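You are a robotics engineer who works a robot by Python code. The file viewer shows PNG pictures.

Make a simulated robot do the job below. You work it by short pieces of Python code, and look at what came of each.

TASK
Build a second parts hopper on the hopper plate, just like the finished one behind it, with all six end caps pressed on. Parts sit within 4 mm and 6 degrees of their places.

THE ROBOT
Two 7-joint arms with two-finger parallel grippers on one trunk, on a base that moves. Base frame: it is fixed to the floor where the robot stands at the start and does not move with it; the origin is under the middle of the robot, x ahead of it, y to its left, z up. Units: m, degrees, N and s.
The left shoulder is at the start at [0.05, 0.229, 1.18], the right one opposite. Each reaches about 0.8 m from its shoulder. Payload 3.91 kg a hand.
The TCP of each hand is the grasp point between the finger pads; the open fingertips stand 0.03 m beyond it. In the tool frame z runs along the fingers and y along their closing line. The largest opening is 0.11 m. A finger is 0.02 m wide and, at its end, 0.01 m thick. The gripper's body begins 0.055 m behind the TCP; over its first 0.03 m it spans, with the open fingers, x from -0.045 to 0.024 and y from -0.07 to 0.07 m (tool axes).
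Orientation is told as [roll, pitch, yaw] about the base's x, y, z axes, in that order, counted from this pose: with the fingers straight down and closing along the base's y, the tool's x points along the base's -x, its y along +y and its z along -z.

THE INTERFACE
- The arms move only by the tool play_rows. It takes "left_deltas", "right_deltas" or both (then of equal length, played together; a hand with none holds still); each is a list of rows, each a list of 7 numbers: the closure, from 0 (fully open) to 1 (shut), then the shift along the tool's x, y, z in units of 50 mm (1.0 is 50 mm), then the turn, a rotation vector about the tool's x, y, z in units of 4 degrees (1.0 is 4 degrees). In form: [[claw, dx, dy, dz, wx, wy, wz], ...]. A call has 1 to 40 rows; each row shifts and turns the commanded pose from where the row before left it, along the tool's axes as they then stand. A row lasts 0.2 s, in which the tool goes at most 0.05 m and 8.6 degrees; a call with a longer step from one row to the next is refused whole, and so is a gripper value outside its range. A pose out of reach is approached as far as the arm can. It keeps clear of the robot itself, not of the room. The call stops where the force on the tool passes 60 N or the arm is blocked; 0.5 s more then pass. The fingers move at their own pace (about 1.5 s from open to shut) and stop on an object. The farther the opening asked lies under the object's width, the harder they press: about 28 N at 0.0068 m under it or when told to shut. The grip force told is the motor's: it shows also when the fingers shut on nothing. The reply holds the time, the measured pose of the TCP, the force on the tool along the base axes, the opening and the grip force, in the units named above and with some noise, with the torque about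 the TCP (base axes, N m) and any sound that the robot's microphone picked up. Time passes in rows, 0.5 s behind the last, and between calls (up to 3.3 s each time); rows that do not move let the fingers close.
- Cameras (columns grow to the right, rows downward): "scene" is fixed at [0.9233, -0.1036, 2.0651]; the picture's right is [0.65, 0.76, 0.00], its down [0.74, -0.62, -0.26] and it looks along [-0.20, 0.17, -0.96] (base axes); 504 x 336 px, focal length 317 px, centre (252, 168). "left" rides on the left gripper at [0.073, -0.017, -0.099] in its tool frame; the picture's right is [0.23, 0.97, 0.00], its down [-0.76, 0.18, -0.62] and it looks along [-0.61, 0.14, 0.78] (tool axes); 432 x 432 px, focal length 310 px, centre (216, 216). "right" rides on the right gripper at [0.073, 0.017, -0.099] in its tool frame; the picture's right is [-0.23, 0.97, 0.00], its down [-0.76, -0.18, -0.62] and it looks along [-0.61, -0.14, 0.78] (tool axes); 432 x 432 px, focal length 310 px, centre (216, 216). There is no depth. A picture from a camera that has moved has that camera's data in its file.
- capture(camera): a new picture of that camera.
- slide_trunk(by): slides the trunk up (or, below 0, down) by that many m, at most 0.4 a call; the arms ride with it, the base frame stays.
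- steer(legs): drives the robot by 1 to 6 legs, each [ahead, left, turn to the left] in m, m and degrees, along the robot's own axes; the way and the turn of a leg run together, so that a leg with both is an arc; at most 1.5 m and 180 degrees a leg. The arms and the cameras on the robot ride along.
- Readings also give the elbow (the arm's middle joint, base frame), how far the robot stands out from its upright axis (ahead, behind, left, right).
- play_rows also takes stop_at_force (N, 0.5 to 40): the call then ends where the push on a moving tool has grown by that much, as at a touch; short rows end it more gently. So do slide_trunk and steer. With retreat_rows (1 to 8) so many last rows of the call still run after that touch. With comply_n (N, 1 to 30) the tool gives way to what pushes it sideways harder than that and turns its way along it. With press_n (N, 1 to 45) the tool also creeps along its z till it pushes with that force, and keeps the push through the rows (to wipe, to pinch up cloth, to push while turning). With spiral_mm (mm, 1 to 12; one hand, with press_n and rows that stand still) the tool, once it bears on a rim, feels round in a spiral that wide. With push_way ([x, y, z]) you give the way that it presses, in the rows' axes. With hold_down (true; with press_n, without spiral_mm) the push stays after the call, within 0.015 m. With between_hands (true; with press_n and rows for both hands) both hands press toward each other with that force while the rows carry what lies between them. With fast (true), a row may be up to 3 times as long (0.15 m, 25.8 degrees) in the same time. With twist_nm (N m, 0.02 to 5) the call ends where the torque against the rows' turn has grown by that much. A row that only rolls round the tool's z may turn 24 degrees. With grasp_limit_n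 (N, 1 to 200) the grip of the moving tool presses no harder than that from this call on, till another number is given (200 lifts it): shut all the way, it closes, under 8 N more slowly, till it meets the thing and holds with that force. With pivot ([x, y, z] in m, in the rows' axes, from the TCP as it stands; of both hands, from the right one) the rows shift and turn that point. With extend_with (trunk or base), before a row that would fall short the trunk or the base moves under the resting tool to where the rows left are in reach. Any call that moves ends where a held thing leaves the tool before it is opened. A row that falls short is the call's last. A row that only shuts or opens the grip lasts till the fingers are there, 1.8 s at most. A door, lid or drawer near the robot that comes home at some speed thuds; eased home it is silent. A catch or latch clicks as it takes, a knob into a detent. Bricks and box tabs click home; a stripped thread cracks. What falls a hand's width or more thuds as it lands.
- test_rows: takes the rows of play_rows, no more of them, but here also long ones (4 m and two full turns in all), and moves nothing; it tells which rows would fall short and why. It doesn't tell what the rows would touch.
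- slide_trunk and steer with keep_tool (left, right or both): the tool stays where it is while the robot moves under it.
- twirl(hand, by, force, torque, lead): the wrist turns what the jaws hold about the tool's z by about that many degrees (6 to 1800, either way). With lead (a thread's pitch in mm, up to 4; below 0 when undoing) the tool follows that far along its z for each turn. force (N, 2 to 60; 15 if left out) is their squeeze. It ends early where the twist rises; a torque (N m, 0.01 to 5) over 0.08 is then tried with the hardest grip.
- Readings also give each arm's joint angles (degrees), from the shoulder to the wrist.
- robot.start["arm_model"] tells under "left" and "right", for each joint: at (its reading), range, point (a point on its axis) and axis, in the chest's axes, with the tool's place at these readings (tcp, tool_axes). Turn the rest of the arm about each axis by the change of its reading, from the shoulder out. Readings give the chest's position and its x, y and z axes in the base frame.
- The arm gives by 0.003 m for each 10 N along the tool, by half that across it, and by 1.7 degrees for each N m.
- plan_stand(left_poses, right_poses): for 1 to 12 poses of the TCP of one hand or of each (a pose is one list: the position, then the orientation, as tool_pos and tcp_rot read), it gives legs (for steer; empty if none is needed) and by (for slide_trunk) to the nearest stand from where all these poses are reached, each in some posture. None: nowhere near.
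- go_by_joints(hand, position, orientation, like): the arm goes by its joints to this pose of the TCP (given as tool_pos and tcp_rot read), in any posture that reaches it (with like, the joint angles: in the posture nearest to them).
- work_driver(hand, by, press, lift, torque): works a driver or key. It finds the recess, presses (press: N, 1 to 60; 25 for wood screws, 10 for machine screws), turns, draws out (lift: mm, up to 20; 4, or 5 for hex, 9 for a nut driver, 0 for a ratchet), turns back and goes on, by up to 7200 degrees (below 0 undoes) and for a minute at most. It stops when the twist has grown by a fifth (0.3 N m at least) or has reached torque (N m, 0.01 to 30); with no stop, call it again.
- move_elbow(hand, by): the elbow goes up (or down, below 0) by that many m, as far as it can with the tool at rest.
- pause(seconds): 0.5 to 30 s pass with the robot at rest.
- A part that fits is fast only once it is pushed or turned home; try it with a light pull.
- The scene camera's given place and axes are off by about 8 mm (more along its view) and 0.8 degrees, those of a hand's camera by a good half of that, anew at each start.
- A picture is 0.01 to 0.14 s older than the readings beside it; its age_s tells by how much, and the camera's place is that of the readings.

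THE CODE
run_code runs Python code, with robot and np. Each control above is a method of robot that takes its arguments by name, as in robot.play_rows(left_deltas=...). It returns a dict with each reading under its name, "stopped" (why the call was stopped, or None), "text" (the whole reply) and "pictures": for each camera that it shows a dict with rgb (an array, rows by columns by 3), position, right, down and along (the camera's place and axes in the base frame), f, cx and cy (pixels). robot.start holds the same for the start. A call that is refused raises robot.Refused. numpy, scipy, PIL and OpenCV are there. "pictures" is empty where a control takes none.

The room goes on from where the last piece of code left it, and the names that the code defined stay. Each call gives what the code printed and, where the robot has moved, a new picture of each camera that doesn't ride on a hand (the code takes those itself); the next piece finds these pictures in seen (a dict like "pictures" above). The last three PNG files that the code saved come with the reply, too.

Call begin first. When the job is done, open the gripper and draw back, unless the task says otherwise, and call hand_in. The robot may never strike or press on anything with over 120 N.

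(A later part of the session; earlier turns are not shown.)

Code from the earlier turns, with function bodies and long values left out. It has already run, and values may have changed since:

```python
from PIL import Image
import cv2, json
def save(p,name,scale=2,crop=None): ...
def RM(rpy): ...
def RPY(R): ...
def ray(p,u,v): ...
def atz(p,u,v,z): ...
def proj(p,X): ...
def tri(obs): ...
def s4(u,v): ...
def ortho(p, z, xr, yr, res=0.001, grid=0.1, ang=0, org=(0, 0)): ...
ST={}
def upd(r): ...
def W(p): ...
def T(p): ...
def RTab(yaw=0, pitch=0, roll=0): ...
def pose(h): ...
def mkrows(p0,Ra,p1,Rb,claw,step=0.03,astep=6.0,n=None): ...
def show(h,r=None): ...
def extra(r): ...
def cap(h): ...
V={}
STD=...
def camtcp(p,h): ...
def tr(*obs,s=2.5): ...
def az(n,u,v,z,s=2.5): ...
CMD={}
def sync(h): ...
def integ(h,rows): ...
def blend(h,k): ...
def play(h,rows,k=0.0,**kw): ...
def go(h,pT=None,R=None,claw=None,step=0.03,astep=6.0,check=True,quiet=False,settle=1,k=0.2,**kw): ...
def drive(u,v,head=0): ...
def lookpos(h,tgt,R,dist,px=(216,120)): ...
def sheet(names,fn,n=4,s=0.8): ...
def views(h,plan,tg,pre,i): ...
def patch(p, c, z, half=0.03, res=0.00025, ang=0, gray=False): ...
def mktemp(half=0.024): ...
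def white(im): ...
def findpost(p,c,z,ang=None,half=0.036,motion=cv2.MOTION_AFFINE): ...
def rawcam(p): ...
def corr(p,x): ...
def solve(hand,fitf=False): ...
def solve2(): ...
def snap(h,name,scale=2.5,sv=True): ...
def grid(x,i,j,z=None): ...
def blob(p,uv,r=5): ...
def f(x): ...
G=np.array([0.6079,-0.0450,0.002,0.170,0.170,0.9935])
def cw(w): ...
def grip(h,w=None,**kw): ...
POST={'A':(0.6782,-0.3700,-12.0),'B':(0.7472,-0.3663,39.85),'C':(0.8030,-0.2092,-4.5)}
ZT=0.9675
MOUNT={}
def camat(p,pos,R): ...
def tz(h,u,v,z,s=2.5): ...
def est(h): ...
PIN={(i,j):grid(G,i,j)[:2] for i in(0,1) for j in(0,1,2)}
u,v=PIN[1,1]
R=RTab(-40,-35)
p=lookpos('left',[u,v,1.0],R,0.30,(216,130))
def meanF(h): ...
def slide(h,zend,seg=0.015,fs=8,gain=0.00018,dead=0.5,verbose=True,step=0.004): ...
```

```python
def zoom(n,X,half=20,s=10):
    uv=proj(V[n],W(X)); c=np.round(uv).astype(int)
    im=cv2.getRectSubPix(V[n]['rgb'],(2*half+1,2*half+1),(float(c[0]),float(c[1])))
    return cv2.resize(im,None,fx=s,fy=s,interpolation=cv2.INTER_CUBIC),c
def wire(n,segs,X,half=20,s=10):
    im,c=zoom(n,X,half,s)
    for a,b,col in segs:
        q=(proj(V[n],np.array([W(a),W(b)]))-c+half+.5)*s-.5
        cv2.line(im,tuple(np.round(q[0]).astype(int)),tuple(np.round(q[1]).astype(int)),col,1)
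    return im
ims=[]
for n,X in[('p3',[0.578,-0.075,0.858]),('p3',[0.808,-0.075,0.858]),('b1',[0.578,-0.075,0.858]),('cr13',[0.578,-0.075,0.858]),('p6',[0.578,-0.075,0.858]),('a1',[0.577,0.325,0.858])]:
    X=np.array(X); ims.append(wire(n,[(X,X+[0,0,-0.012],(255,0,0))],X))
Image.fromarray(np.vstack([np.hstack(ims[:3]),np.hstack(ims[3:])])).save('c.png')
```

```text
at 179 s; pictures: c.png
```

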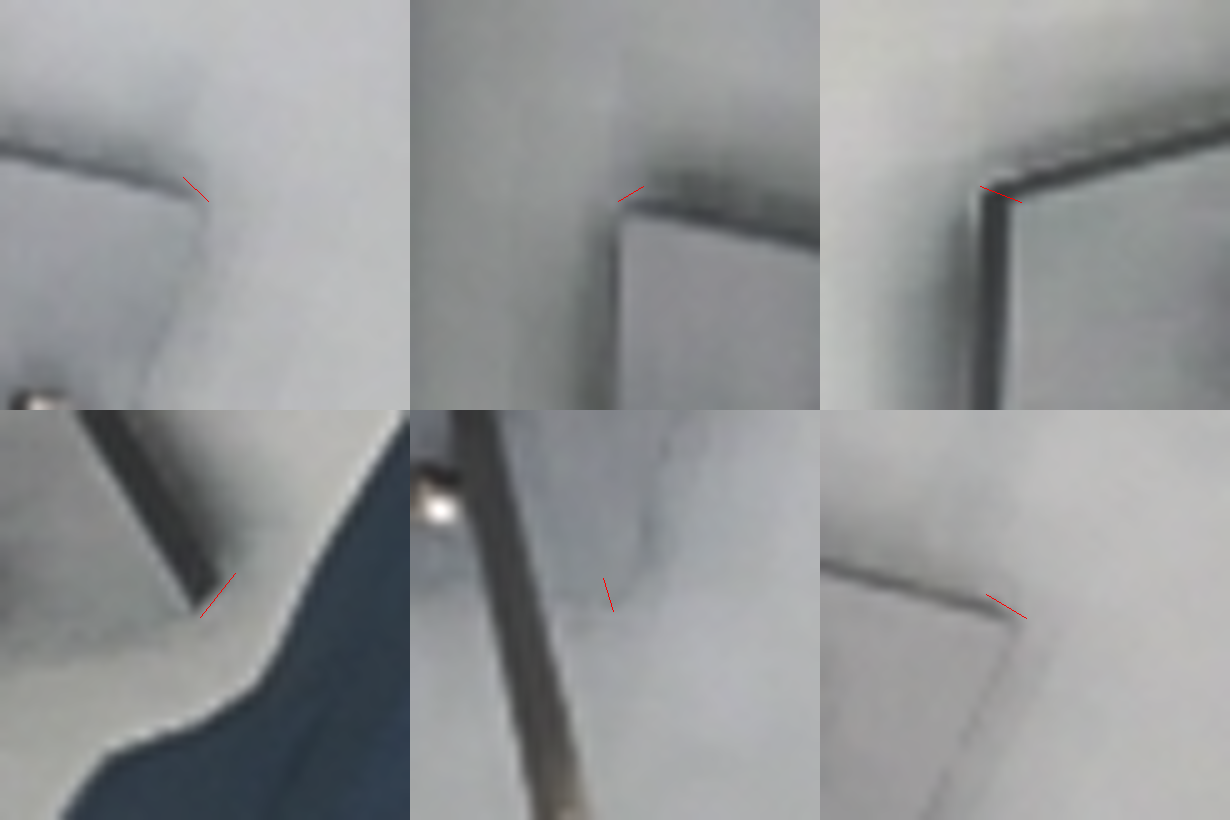

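```python
STD|={k for k in ST if k.startswith('stopped in row')}
def extra(r):
    for k in r:
        if k not in STD and 'mean force' not in k and not k.startswith('stopped in row'): print('   !',k,':',r[k])
grip('right',0.058)
p=T(CMD['right'][0])
go('right',[p[0],p[1],1.06],step=0.015,settle=3,stop_at_force=8)
q=snap('right','h0'); 
for z in(0.9775,0.9795):
    d=findpost(q,PIN[1,1],z,0); print(d['cc'],d['P'][0],d['yaw'],d['scale'])
u,v,a=POST['B']; a-=90
go('right',[0.74,-0.1,1.10],RTab(-20))
go('right',[u,v,1.06],RTab(a),settle=3)
go('right',[u,v,1.01],RTab(a),settle=3,k=0.4)
q=snap('right','g1'); d=findpost(q,[u,v],ZT,a); print(d['cc'],d['P'][0],d['yaw'],d['scale'],est('right'))
```

```text
right T [0.7766 0.1265 0.9593] rpy [-0.1  0.  -0.1] F [ 0.3  0.4 -1.1] M [-0.01  0.03  0.02] w 0.0578 g 0.1 | stop: None
right T [0.7767 0.1247 1.0602] rpy [-0.1 -0.1  0. ] F [-0.1  0.3 -0.1] M [ 0.01 -0.04  0.02] w 0.0578 g 0.1 | stop: None
0.8951764910500805 [0.7783 0.1251 0.9775] -0.04982697 1.0233029
0.8943514283836126 [0.7775 0.1253 0.9795] -0.047428247 1.0120205
right T [ 0.742  -0.1015  1.1007] rpy [ -0.    0.1 -19.9] F [ 0.7  0.2 -0.8] M [-0.01  0.01  0.01] w 0.0578 g 0.1 | stop: None
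right T [ 0.7465 -0.3654  1.0612] rpy [ -0.3   0.1 -50.3] F [ 0.4 -0.1  0.3] M [ 0.01 -0.03 -0.04] w 0.0578 g 0.0 | stop: None
right T [ 0.7493 -0.3679  1.0104] rpy [ -0.2   0.1 -50.2] F [0.2 0.4 0.2] M [-0.03  0.01 -0.04] w 0.0578 g 0.0 | stop: None
0.16197173041190407 [ 0.768  -0.3551  0.9675] -59.31672 0.9750114 [ 0.7486 -0.3667  1.0105]
at 191 s; pictures: scene, h0.png, g1.png
```

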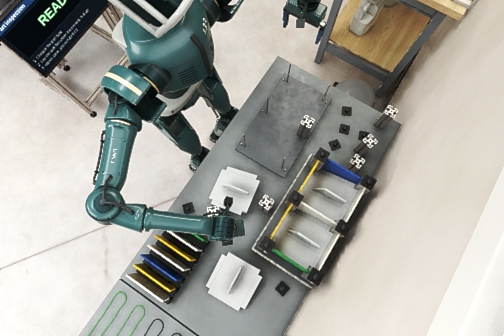

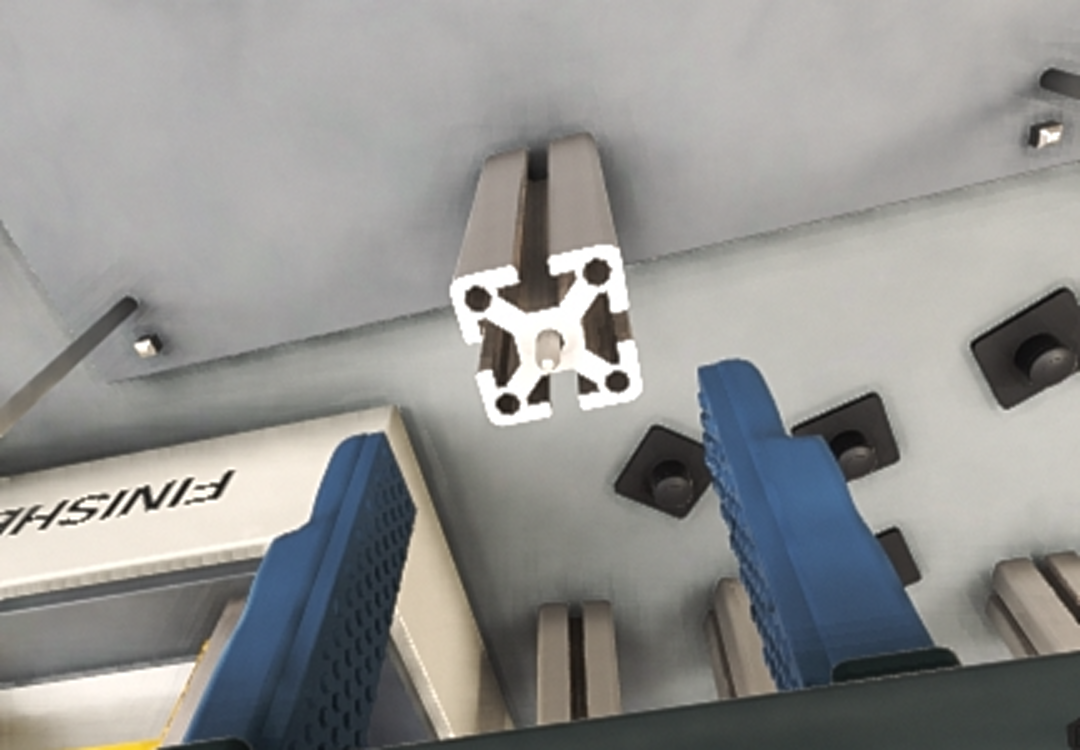

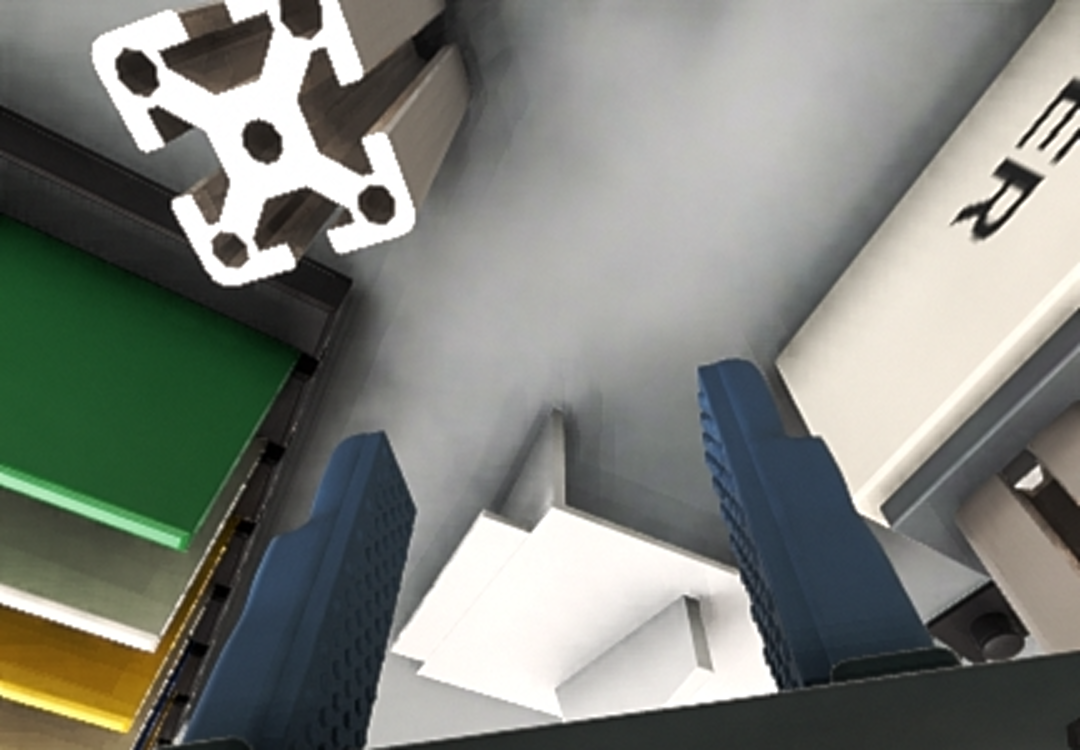

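```python
print(az('g1',262,141,ZT))
go('right',[0.73,-0.36,1.10],RTab(-50),step=0.02)
go('right',[0.68,-0.35,1.11],RTab(0),settle=3)
q=snap('right','g2')
c=az('g1',262,141,ZT)
d=findpost(q,c[:2],ZT); print(d['cc'],d['P'][0],d['yaw'],d['scale'])
d=findpost(V['g1'],c[:2],ZT); print(d['cc'],d['P'][0],d['yaw'],d['scale'])
S1=robot.capture(camera='scene')['pictures']['scene']
save(S1,'s.png',4,(110,40,420,336))
```

```text
[ 0.6832 -0.3422  0.9675]
right T [ 0.7285 -0.3635  1.1012] rpy [ -0.1  -0.  -49.7] F [-0.4 -0.7  0. ] M [0.01 0.01 0.  ] w 0.0578 g 0.0 | stop: None
right T [ 0.6797 -0.3492  1.11  ] rpy [-0.5 -0.   0.1] F [-0.3  0.2  0.7] M [0.   0.01 0.01] w 0.0578 g 0.0 | stop: None
0.404235235563159 [ 0.6819 -0.3353  0.9675] -46.20479345321655 0.92666936
0.8849476795240806 [ 0.6833 -0.3423  0.9675] 42.418509006500244 1.0017076
at 195 s; pictures: scene, g2.png, s.png
```

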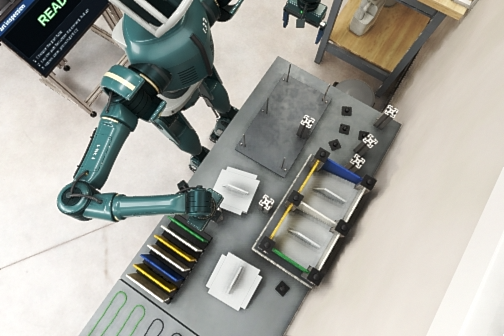

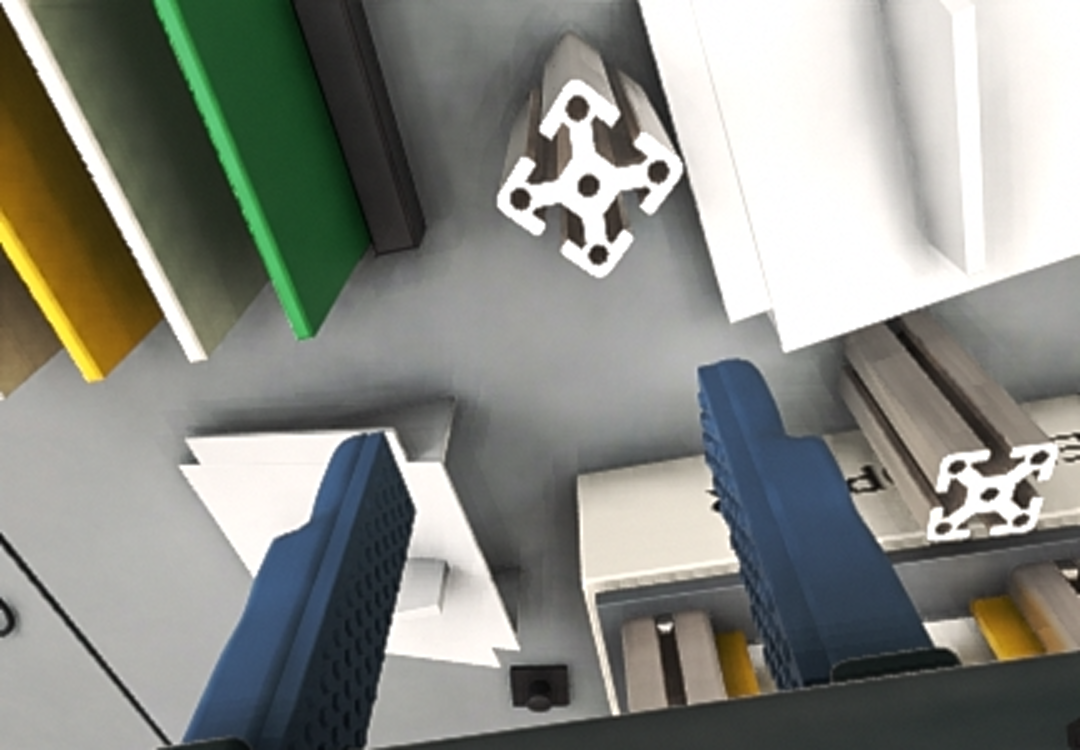

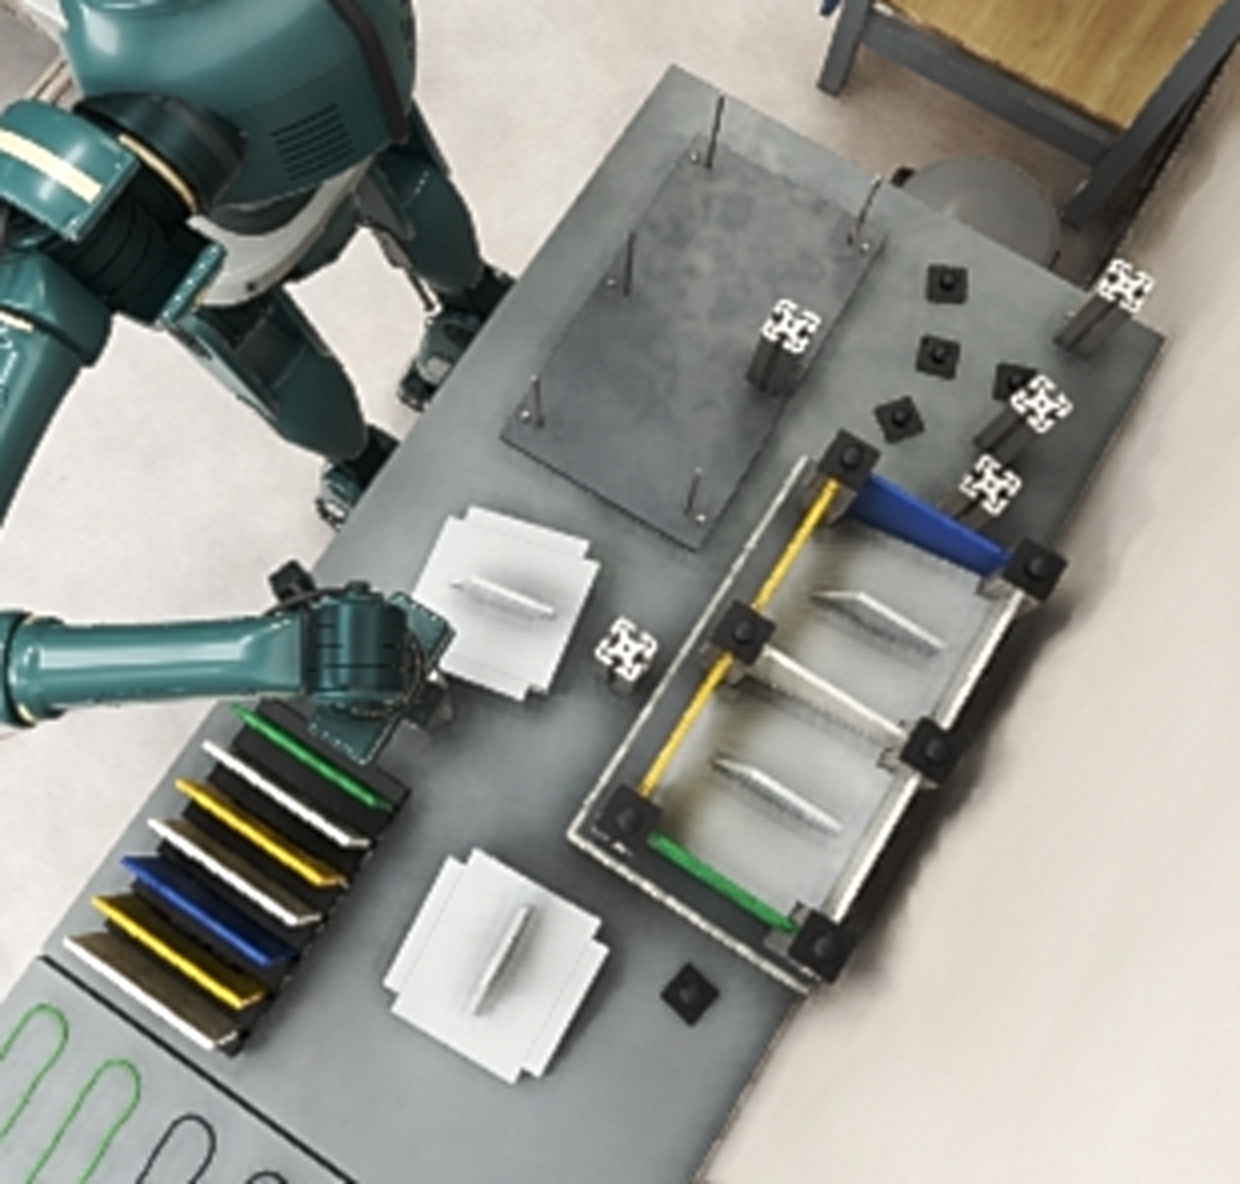

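```python
def white(im):
    w=im.min(2).astype(np.float32); n=w.shape[0]; hi=np.percentile(w[n//4:-n//4,n//4:-n//4],85)
    return np.clip((w-0.55*hi)/(0.45*hi),0,1).astype(np.float32)
def hoverpost(h,u,v,a,pitch=0,ztop=ZT,name='hv'):
    R=RTab(a,pitch); zt=T(R[:,2]); g=np.array([u,v,ztop-0.02])
    go(h,g-zt*0.075,R,claw=cw(0.058),settle=4,k=0.4,step=0.02)
    q=snap(h,name); d=findpost(q,[u,v],ztop,a,half=0.03)
    d2=findpost(camat(q,*CMD[h]),[u,v],ztop,a,half=0.03)
    print('seen',round(d['cc'],3),d['P'][0],round(d['yaw'],2),round(d['scale'],3),'by cmd',d2['P'][0],round(d2['yaw'],2))
    assert d['cc']>0.85
    return (d['P'][0]+d2['P'][0])/2,(d['yaw']+d2['yaw'])/2
def takepost(h,P,a,pitch=0,depth=0.02):
    R=RTab(a,pitch); zt=T(R[:,2]); g=np.array([P[0],P[1],P[2]-depth])
    go(h,g-zt*0.06,R,settle=1,k=0,quiet=True)
    r=go(h,g,R,claw=cw(0.054),step=0.01,stop_at_force=6,settle=3,k=0)
    assert not r['stopped']
    grip(h); assert 0.037<ST[h+'_gripper_width']<0.042
    GR[h]=pose(h)
    go(h,g+[0,0,0.03],step=0.01,quiet=True); go(h,[g[0],g[1],1.125],step=0.02,settle=2)
    snap(h,'held')
GR={}
go('right',[0.683,-0.342,1.08],RTab(-47.6))
P,a=hoverpost('right',0.6833,-0.3423,-47.6)
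takepost('right',P,a)
```

```text
right T [ 0.6816 -0.3405  1.0798] rpy [ -0.    0.1 -47.5] F [-0.7 -0.5  0.3] M [-0.03  0.01  0.04] w 0.0578 g 0.0 | stop: None
right T [ 0.6819 -0.3424  1.0219] rpy [ -0.1   0.1 -47.4] F [0.  0.4 0. ] M [-0.04  0.02  0.  ] w 0.0578 g 0.1 | stop: None
seen 0.396 [ 0.6816 -0.3364  0.9675] -46.86 0.93 by cmd [ 0.6827 -0.3362  0.9675] -47.33
Traceback (most recent call last):
  File "code32", line 24, in <module>
    P,a=hoverpost('right',0.6833,-0.3423,-47.6)
        ~~~~~~~~~^^^^^^^^^^^^^^^^^^^^^^^^^^^^^^
  File "code32", line 11, in hoverpost
    assert d['cc']>0.85
           ^^^^^^^^^^^^
AssertionError
at 198 s; pictures: scene, hv.png
```

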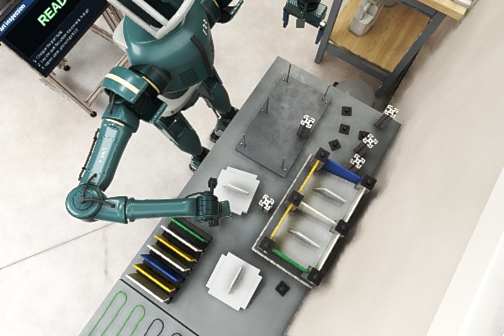

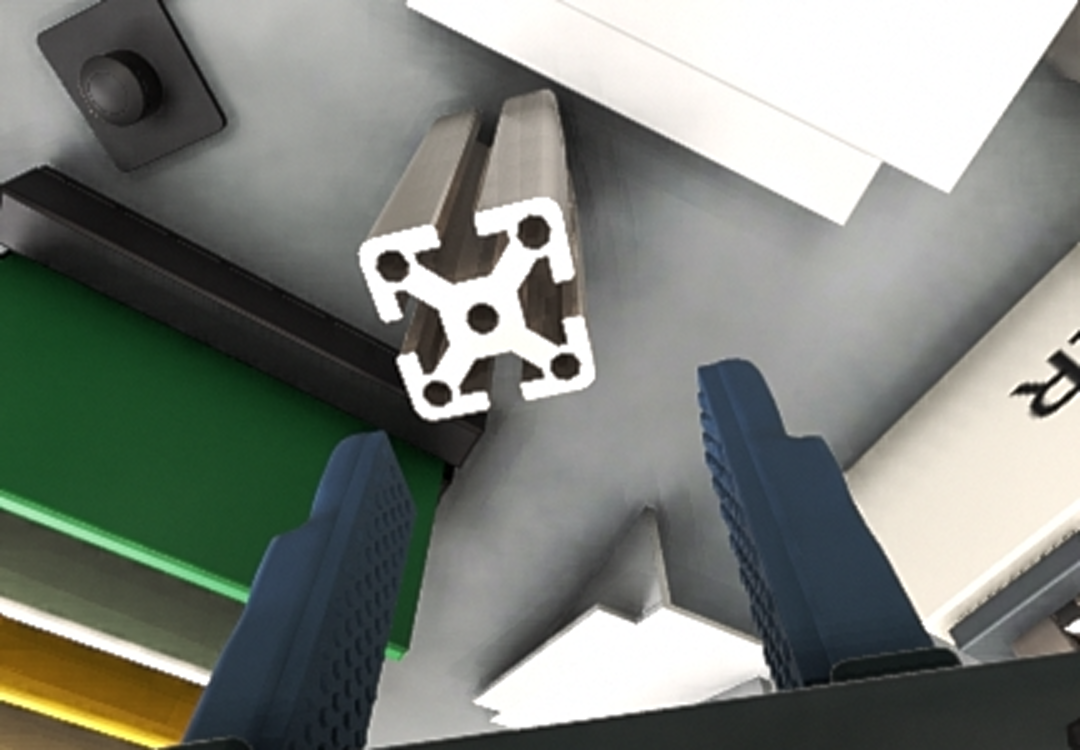

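```python
print(tr(('g2',589,185),('hv',483,318)),tr(('g1',262,141),('hv',483,318)))
for n,uv in(('g1',(262,141)),('g2',(589,185)),('hv',(483,318))):
    c=az(n,*uv,ZT); d=findpost(V[n],c[:2],ZT); print(n,c,d['cc'],d['P'][0],d['yaw'],d['scale'])
print('base slot mid',az('hv',490,105,0.8475))
upd(robot.pause(seconds=3)); q=snap('right','hv2',sv=False); d=findpost(q,c[:2],ZT); print(d['cc'],d['P'][0],d['yaw'],d['scale'])
```

```text
(array([ 0.6623, -0.3345,  0.9701]), np.float64(0.4)) (array([ 0.6706, -0.3611,  0.9072]), np.float64(1.8))
g1 [ 0.6832 -0.3422  0.9675] 0.8849635362480768 [ 0.6833 -0.3423  0.9675] 42.41859483718872 1.0016885
g2 [ 0.6628 -0.3344  0.9675] 0.938808107396547 [ 0.6628 -0.3347  0.9675] -47.096543312072754 1.0070487
hv [ 0.6629 -0.3356  0.9675] 0.9436000078074828 [ 0.6628 -0.3357  0.9675] -47.069727659225464 1.0025537
base slot mid [ 0.6493 -0.3217  0.8475]
0.9426439323856494 [ 0.6628 -0.3357  0.9675] -47.07498645782471 1.0019423
at 201 s; pictures: scene
```

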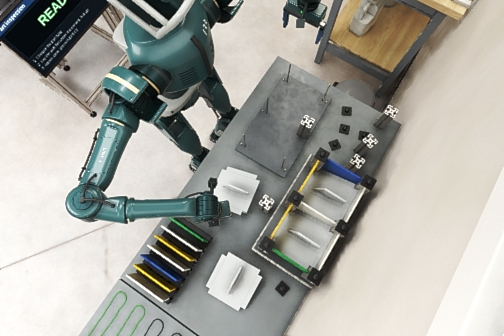

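```python
P,a=hoverpost('right',0.6628,-0.3355,-47.1)
takepost('right',P,a)
```

```text
right T [ 0.663  -0.3357  1.0221] rpy [ -0.    0.1 -47.4] F [-0.5 -0.2  0.1] M [0.   0.01 0.  ] w 0.0578 g 0.1 | stop: None
seen 0.943 [ 0.6648 -0.3355  0.9675] -47.12 1.008 by cmd [ 0.6637 -0.3356  0.9675] -46.94
right T [ 0.6659 -0.3358  0.9477] rpy [ -0.1   0.  -46.9] F [-0.1 -0.5 -0.8] M [-0.02 -0.02  0.02] w 0.054 g 0.1 | stop: None
right T [ 0.6657 -0.3359  0.9478] rpy [  0.    0.  -46.9] F [-0.6  0.1 -0.1] M [ 0.    0.   -0.01] w 0.0399 g 28.0 | stop: None
right T [ 0.6656 -0.3344  1.1269] rpy [ -0.1   0.  -46.9] F [ 0.2 -0.3 -2.6] M [ 0.    0.01 -0.01] w 0.0399 g 28.5 | stop: None
at 211 s; pictures: scene, hv.png, held.png
```

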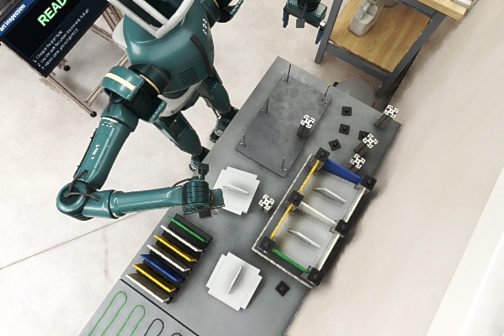

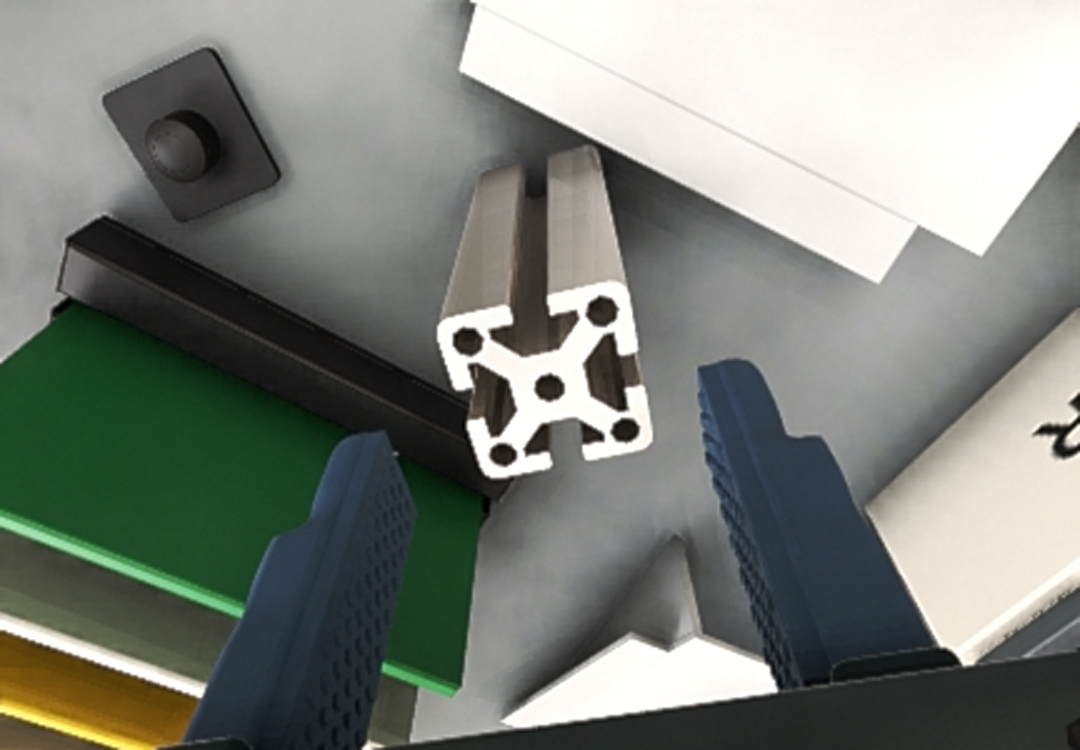

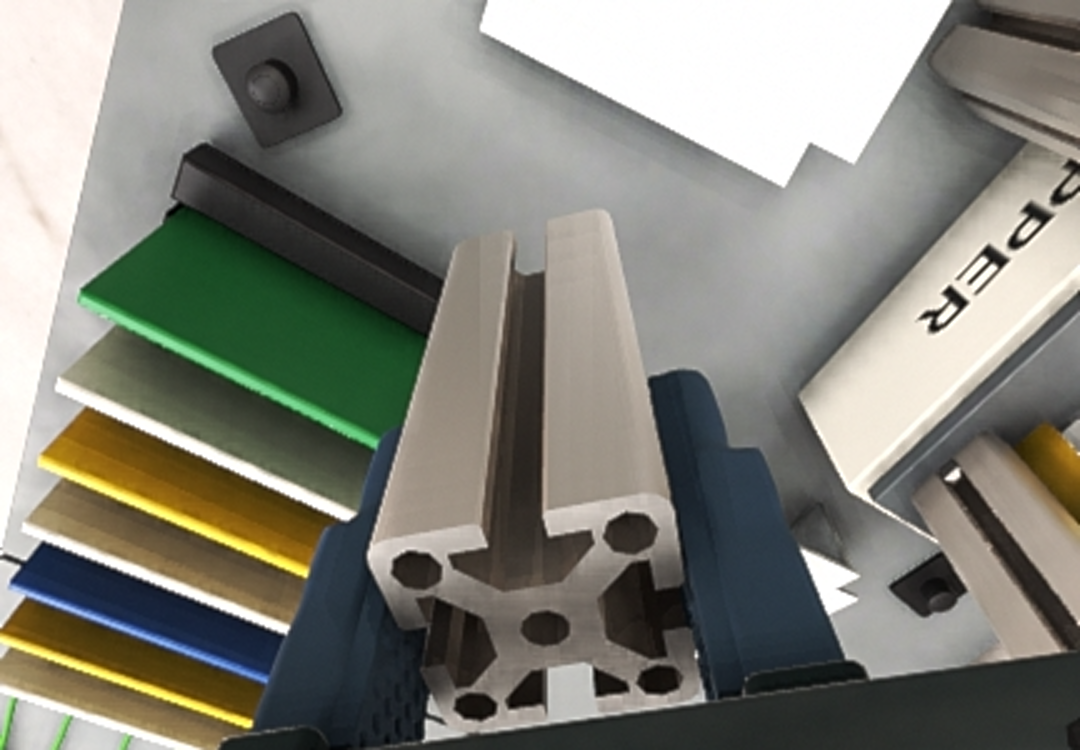

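```python
def inhand(h,e1,e2,pitch=0,L=0.099):
    # bottom lips of the near slot -> centre of the post's foot in tool axes
    R=RM([0,pitch,0]); dn=R.T@np.array([0,0,-1.]); fw=R.T@np.array([1.,0,0]); P=[]
    for e in(e1,e2):
        o,d=ray(MOUNT[h],(e[0]+.5)/2.5-.5,(e[1]+.5)/2.5-.5); P.append(o+d*(L-o@dn)/(d@dn))
    c=np.mean(P,0)+0.02*fw; print('foot in tool',c,'slot',np.linalg.norm(P[0]-P[1])); return c
def enter(h,pin,foot,R):
    off=T(R@foot); u,v=PIN[pin]
    tg=lambda zb:np.array([u,v,zb])-off
    go(h,tg(1.025),R,step=0.025,settle=4,k=0.4)
    r=go(h,tg(0.999),step=0.008,settle=4,stop_at_force=4,k=0.3); print('est err',(est(h)-tg(0.999))*1000)
    if r['stopped']: return False
    r=go(h,tg(0.981),step=0.002,settle=3,stop_at_force=6,k=0)
    if r['stopped']: snap(h,'stuck'); return False
    slide(h,tg(0.850)[2]); zb=T(pose(h)[0])[2]+off[2]; print('foot z',zb)
    snap(h,'seat'); return zb
foot=inhand('right',(513,231),(548,219))
go('right',[0.73,-0.15,1.13],RTab(0),step=0.025)
enter('right',(1,0),foot,RTab(0.1))
```

```text
foot in tool [0.0009 0.0008 0.099 ] slot 0.009051353176284437
right T [ 0.7284 -0.1502  1.1316] rpy [ 0.  -0.2 -0.2] F [-0.1  0.3 -1.5] M [-0.01  0.01 -0.02] w 0.0399 g 28.2 | stop: None
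right T [ 0.7796 -0.0445  1.1253] rpy [-0.2  0.   0.2] F [ 0.2  0.4 -1.9] M [-0.02 -0.02  0.02] w 0.0399 g 28.1 | stop: None
right T [ 0.778  -0.0466  1.0988] rpy [-0.2  0.   0.2] F [ 0.4  0.1 -2. ] M [-0.01  0.01  0.01] w 0.0399 g 28.1 | stop: None
est err [-0.6488 -1.3131 -0.12  ]
right T [ 0.779  -0.0462  1.0788] rpy [-0.2  0.   0.2] F [-0.1 -0.1 -1.9] M [ 0.03  0.01 -0.01] w 0.0399 g 28.1 | stop: None
[ 0.7793 -0.0455  1.0645] F [ 0.4  0.6 -1.6] M [ 0.01 -0.    0.01]
[ 0.7792 -0.0458  1.0494] F [-0.2  1.  -1.7] M [ 0.04 -0.04 -0.01]
[ 0.7802 -0.0453  1.0345] F [ 0.1  0.3 -1.4] M [ 0.02 -0.02 -0.03]
[ 0.7794 -0.0463  1.0197] F [ 0.1  0.8 -1.5] M [ 0.05  0.03 -0.02]
[ 0.778  -0.045   1.0051] F [-0.3  0.4 -2.1] M [ 0.05 -0.01 -0.03]
[ 0.7798 -0.0448  0.9922] F [-0.9  1.4 -1.6] M [0.13 0.02 0.02]
[ 0.7787 -0.0457  0.9749] F [ 0.   0.2 -1.9] M [ 0.02  0.02 -0.03]
[ 0.7775 -0.0454  0.9607] F [-0.1  0.4 -2.1] M [0.09 0.05 0.  ]
STOPPED stopped in row 3 (right hand): the force on the tool changed by as much as was asked; the commanded pose now lies on the row's line, as far along as the tool got
[ 0.7777 -0.0453  0.9606] F [-0.1 -0.   0.5] M [ 0.07 -0.02 -0.03]
foot z 0.8615999999999999
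at 234 s; pictures: scene, seat.png
```

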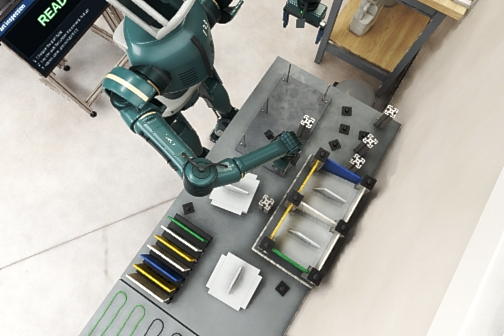

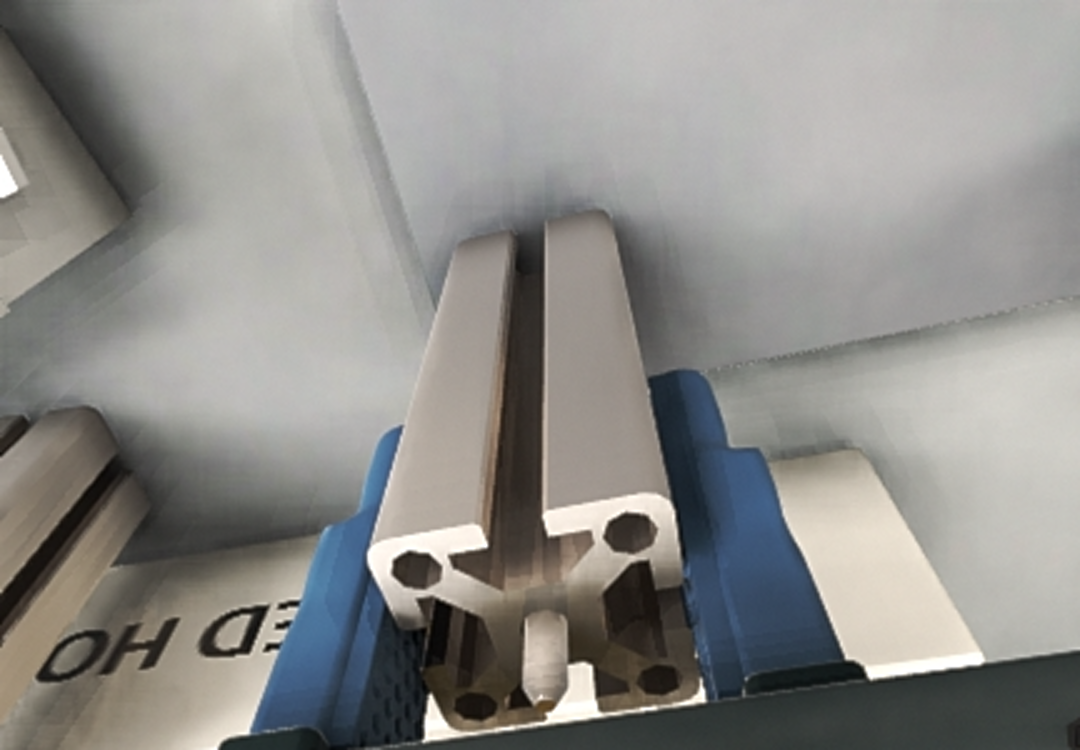

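```python
def letgo(h,w=0.058,up=0.10):
    grip(h,w); p=T(CMD[h][0])
    r=go(h,p+[0,0,up],step=0.015,stop_at_force=8); assert not r['stopped']
letgo('right')
go('right',[0.76,-0.12,1.08],RTab(-4.5,-15))
P,a=hoverpost('right',0.803,-0.2092,-4.5,-15)
takepost('right',P,a,-15)
```

```text
right T [ 0.7778 -0.0454  0.9606] rpy [-0.1  0.   0.2] F [ 0.3 -0.2  0. ] M [0.   0.01 0.02] w 0.0577 g 0.1 | stop: None
right T [ 0.7795 -0.0445  1.0586] rpy [-0.1  0.   0.2] F [1.  0.7 0.1] M [0.01 0.04 0.  ] w 0.0577 g 0.0 | stop: None
right T [ 0.7604 -0.1206  1.0796] rpy [  0.1 -15.3  -4.6] F [-0.3 -0.1 -0.7] M [-0.03 -0.    0.02] w 0.0577 g 0.1 | stop: None
right T [ 0.7842 -0.2063  1.0187] rpy [  0.2 -15.2  -4.5] F [-0.   0.2 -0.2] M [-0.03  0.01 -0.03] w 0.0577 g 0.2 | stop: None
seen 0.903 [ 0.8022 -0.2083  0.9675] -4.5 1.005 by cmd [ 0.8038 -0.2088  0.9675] -4.45
right T [ 0.803  -0.2098  0.9477] rpy [  0.1 -15.2  -4.5] F [ 0.9 -0.4 -0.7] M [ 0.01 -0.01 -0.01] w 0.054 g 0.1 | stop: None
right T [ 0.8031 -0.2096  0.9479] rpy [  0.1 -15.2  -4.5] F [-0.3 -0.1 -1. ] M [-0.03  0.01  0.01] w 0.0399 g 27.8 | stop: None
right T [ 0.8038 -0.2076  1.1242] rpy [  0.1 -15.2  -4.5] F [-0.1  0.  -0.7] M [-0.02 -0.02 -0.02] w 0.0399 g 27.7 | stop: None
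at 251 s; pictures: scene, hv.png, held.png
```

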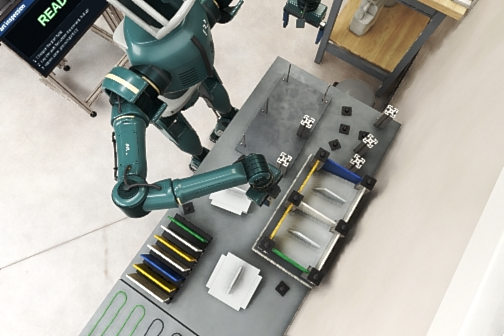

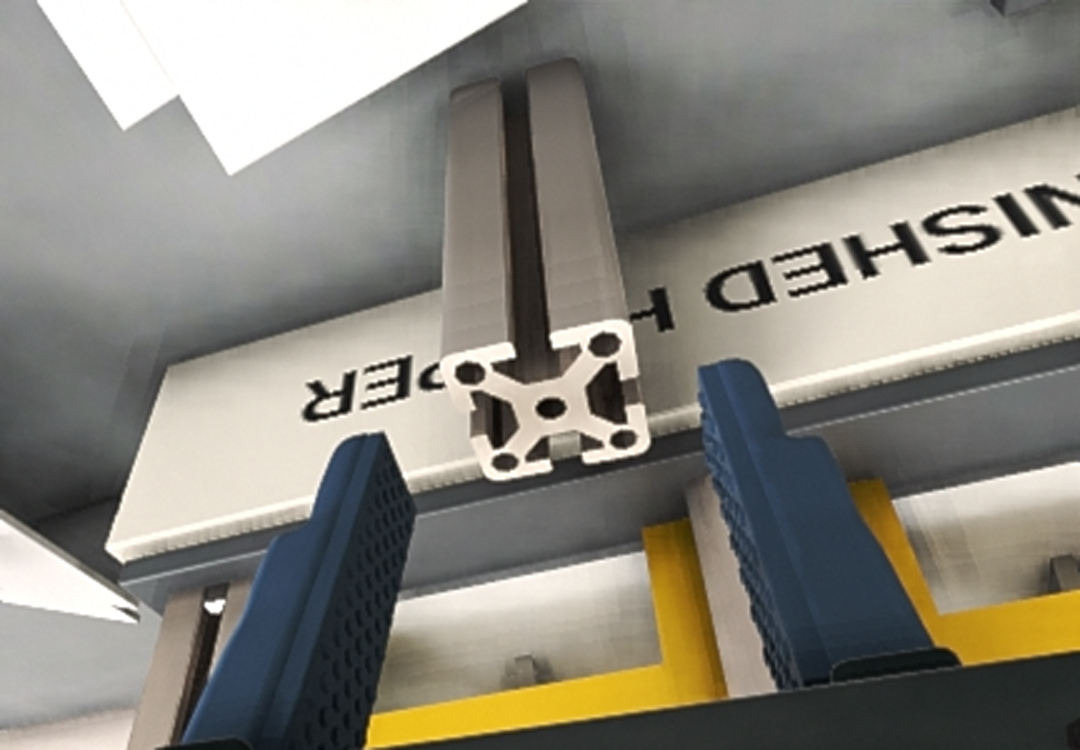

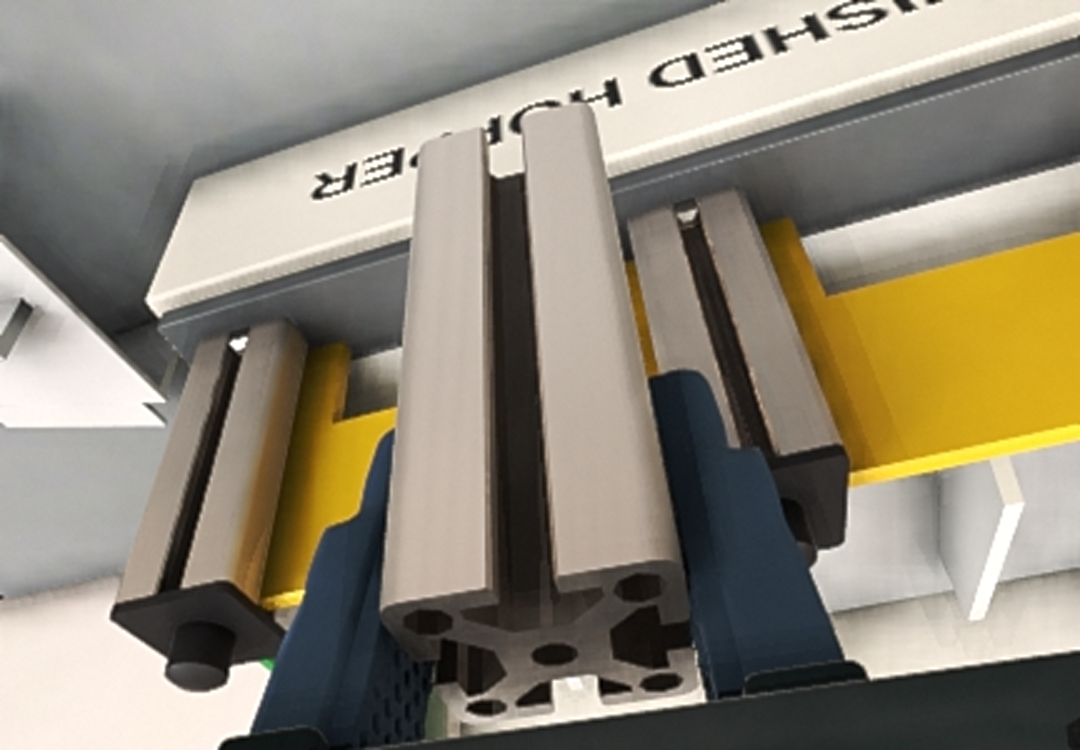

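```python
foot=inhand('right',(486,128),(524,114),-15); print(RM([0,-15,0])@foot)
go('right',[0.68,-0.14,1.13],RTab(0,-15),step=0.025)
enter('right',(0,0),foot,RTab(0.1,-15))
```

```text
foot in tool [0.0265 0.0013 0.0954] slot 0.008760376213072964
[-0.0009  0.0013 -0.099 ]
right T [ 0.6791 -0.1409  1.1308] rpy [  0.  -15.1  -0.3] F [ 0.8  0.6 -1.5] M [ 0.01 -0.03  0.02] w 0.0399 g 27.6 | stop: None
right T [ 0.6094 -0.0466  1.1245] rpy [  0.  -15.1  -0.3] F [ 0.   0.1 -1.6] M [-0.04 -0.01 -0.01] w 0.0399 g 27.8 | stop: None
right T [ 0.6077 -0.0466  1.0995] rpy [  0.  -15.1  -0.3] F [ 0.3 -0.5 -2.3] M [ 0.02 -0.03 -0.01] w 0.0399 g 27.8 | stop: None
est err [-1.5826 -0.2627  1.1598]
right T [ 0.6101 -0.047   1.0804] rpy [  0.  -15.   -0.3] F [-1.7  0.7 -2.3] M [ 0.04  0.08 -0.01] w 0.0399 g 28.2 | stop: None
[ 0.6097 -0.0476  1.0648] F [-0.9  0.5 -1.7] M [0.01 0.05 0.02]
[ 0.6093 -0.046   1.051 ] F [-0.8  0.2 -1.7] M [0.01 0.08 0.02]
[ 0.6093 -0.0466  1.0346] F [-1.5  1.9 -1.1] M [0.08 0.07 0.  ]
[ 0.6091 -0.0462  1.0201] F [-0.4 -0.2 -1.9] M [ 0.    0.   -0.01]
[ 0.6089 -0.0463  1.0041] F [-0.4  0.4 -2.2] M [ 0.01 -0.03 -0.01]
[ 0.6074 -0.0456  0.9891] F [ 0.6  0.3 -2. ] M [ 0.   -0.03 -0.01]
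[ 0.6096 -0.0462  0.9752] F [-0.   0.1 -2.2] M [-0.02  0.01  0.01]
[ 0.609  -0.0468  0.9616] F [-0.3 -0.1 -0.1] M [-0.05 -0.   -0.05]
STOPPED stopped in row 3 (right hand): the force on the tool changed by as much as was asked; the commanded pose now lies on the row's line, as far along as the tool got
[ 0.6091 -0.0469  0.9616] F [ 0.5 -0.2  0.5] M [-0.04 -0.02 -0.01]
foot z 0.8625999999999999
at 274 s; pictures: scene, seat.png
```

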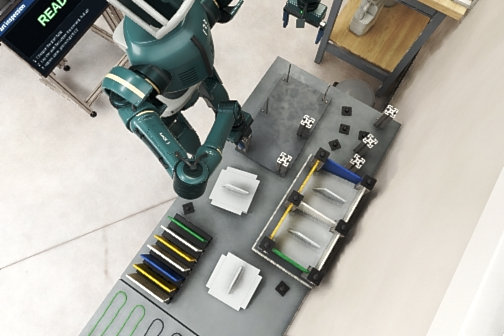

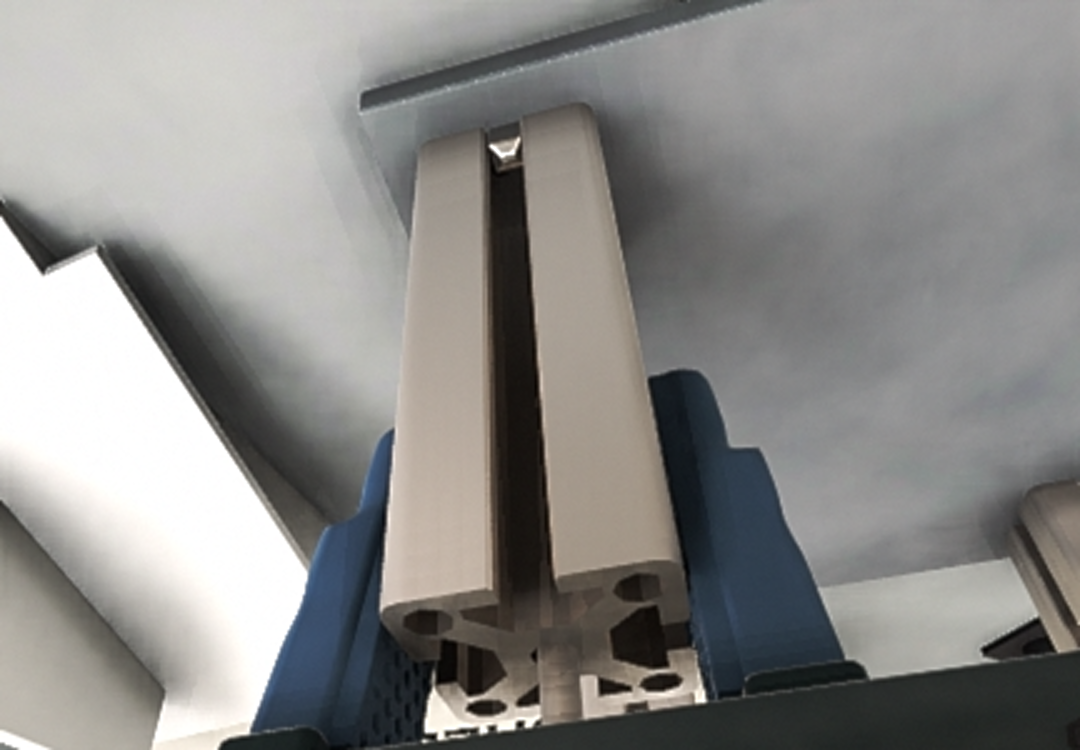

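```python
letgo('right')
go('right',[0.60,-0.30,1.18],RTab(-30))
go('left',[0.70,0.25,1.18],RTab(0,0))
go('left',[0.88,0.21,1.12],RTab(0,-20),settle=4); q=snap('left','d0')
for k,c in dict(D=(1.009,0.090),E=(1.0124,0.184),F=(1.013,0.325)).items():
    for n in('d0','a3','a2','a6'):
        uv=proj(V[n],W([*c,ZT]))
        if 10<uv[0]<420 and 10<uv[1]<260:
            d=findpost(V[n],c,ZT)
            if d and d['cc']>0.7: print(k,n,round(d['cc'],3),d['P'][0],round(d['yaw'],1),d['scale'])
print('model cap corner',tr(('a2',293,515),('a4',746,388),('a6',643,38)),tr(('a2',393,530),('a4',836,394),('a6',778,41)))
print('model cap BL corners',tr(('a4',728,565),('a6',693,418)))
print('model cap knob FL',tr(('a2',335,578),('a4',780,442),('a6',702,137)))
print('pedestal top corner',tr(('a2',474,298),('a4',856,160),('a5',918,248)))
print(ST['stands out'])
```

```text
right T [ 0.609  -0.0468  0.9616] rpy [ -0.1 -15.2  -0.2] F [-0.5 -0.2  0. ] M [ 0.02 -0.01  0.01] w 0.0579 g 0.0 | stop: None
right T [ 0.6097 -0.0457  1.0596] rpy [ -0.  -15.2  -0.2] F [ 0.5  0.4 -0.5] M [ 0.02 -0.02 -0.02] w 0.0579 g 0.0 | stop: None
right T [ 0.6027 -0.2991  1.1791] rpy [  0.1   0.3 -29.5] F [-0.5  0.1  0.8] M [-0.02 -0.03  0.  ] w 0.0579 g 0.0 | stop: None
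left T [0.701  0.2485 1.1815] rpy [-0.   0.1 -0. ] F [0.5 0.5 0.3] M [0.01 0.01 0.01] w 0.1099 g 0.1 | stop: None
left T [0.8797 0.2096 1.1213] rpy [ -0.1 -19.8   0.1] F [-0.6 -0.2  0.5] M [ 0.02 -0.05 -0.01] w 0.1099 g 0.0 | stop: None
D d0 0.706 [1.0066 0.0894 0.9675] -8.4 1.0042585
D a2 0.905 [1.0073 0.09   0.9675] -8.6 1.01038
D a6 0.954 [1.0088 0.0906 0.9675] -8.3 1.0115994
E d0 0.92 [1.0119 0.1834 0.9675] -20.3 1.0082871
E a3 0.913 [1.0119 0.1836 0.9675] -20.6 1.0055162
E a2 0.864 [1.0125 0.1841 0.9675] -20.3 1.0105286
E a6 0.896 [1.014  0.1848 0.9675] -20.3 1.0080191
F d0 0.746 [1.0277 0.3317 0.9675] -1.6 1.0048436
F a3 0.826 [1.0282 0.3316 0.9675] -1.6 1.010854
model cap corner (array([ 0.8634, -0.0148,  1.0721]), np.float64(0.7)) (array([0.8653, 0.0236, 1.0701]), np.float64(1.1))
model cap BL corners (array([1.0377, 0.0202, 1.07  ]), np.float64(0.7))
model cap knob FL (array([0.8851, 0.0044, 1.0835]), np.float64(1.8))
pedestal top corner (array([0.8488, 0.0404, 0.9387]), np.float64(1.2))
[0.624, 0.295, 0.447, 0.593]
at 288 s; pictures: scene, d0.png
```

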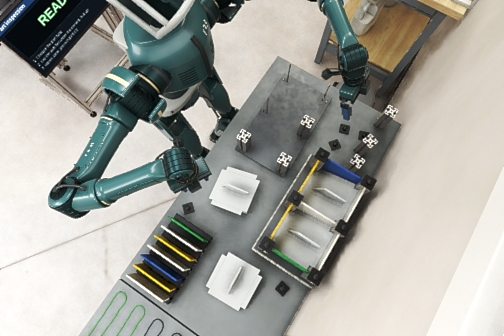

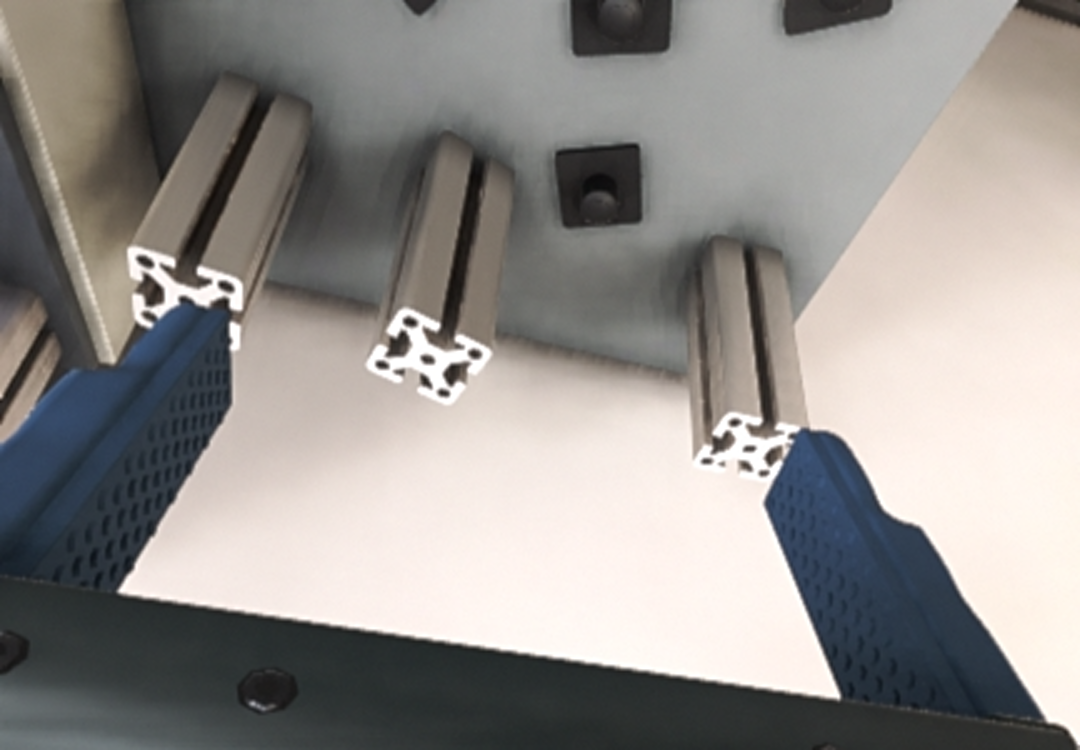

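```python
go('left',[0.72,0.30,1.18],RTab(60,0))
go('left',[0.66,0.30,1.15],RTab(170,0))
go('left',[0.60,0.30,1.12],RTab(230,-10),settle=3); snap('left','r0')
go('left',[0.66,0.10,1.14],RTab(180,-10),settle=3); snap('left','r1')
```

```text
left T [0.7201 0.3001 1.181 ] rpy [-0.2 -0.1 60.2] F [0.6 0.5 0.2] M [-0.   -0.01  0.01] w 0.1099 g 0.0 | stop: None
left T [0.6604 0.2998 1.1507] rpy [  0.1   0.2 170. ] F [ 0.1  0.3 -0.2] M [-0.   -0.01 -0.02] w 0.1099 g 0.1 | stop: None
left T [0.6004 0.3008 1.1192] rpy [   0.1  -10.3 -130.1] F [0.1 0.1 0. ] M [-0.05 -0.02 -0.01] w 0.1099 g 0.1 | stop: None
left T [0.6603 0.0996 1.1412] rpy [ -0.1  -9.9 179.8] F [-0.2 -0.2  0.1] M [ 0.   -0.02  0.  ] w 0.1099 g 0.0 | stop: None
at 300 s; pictures: scene, r0.png, r1.png
```

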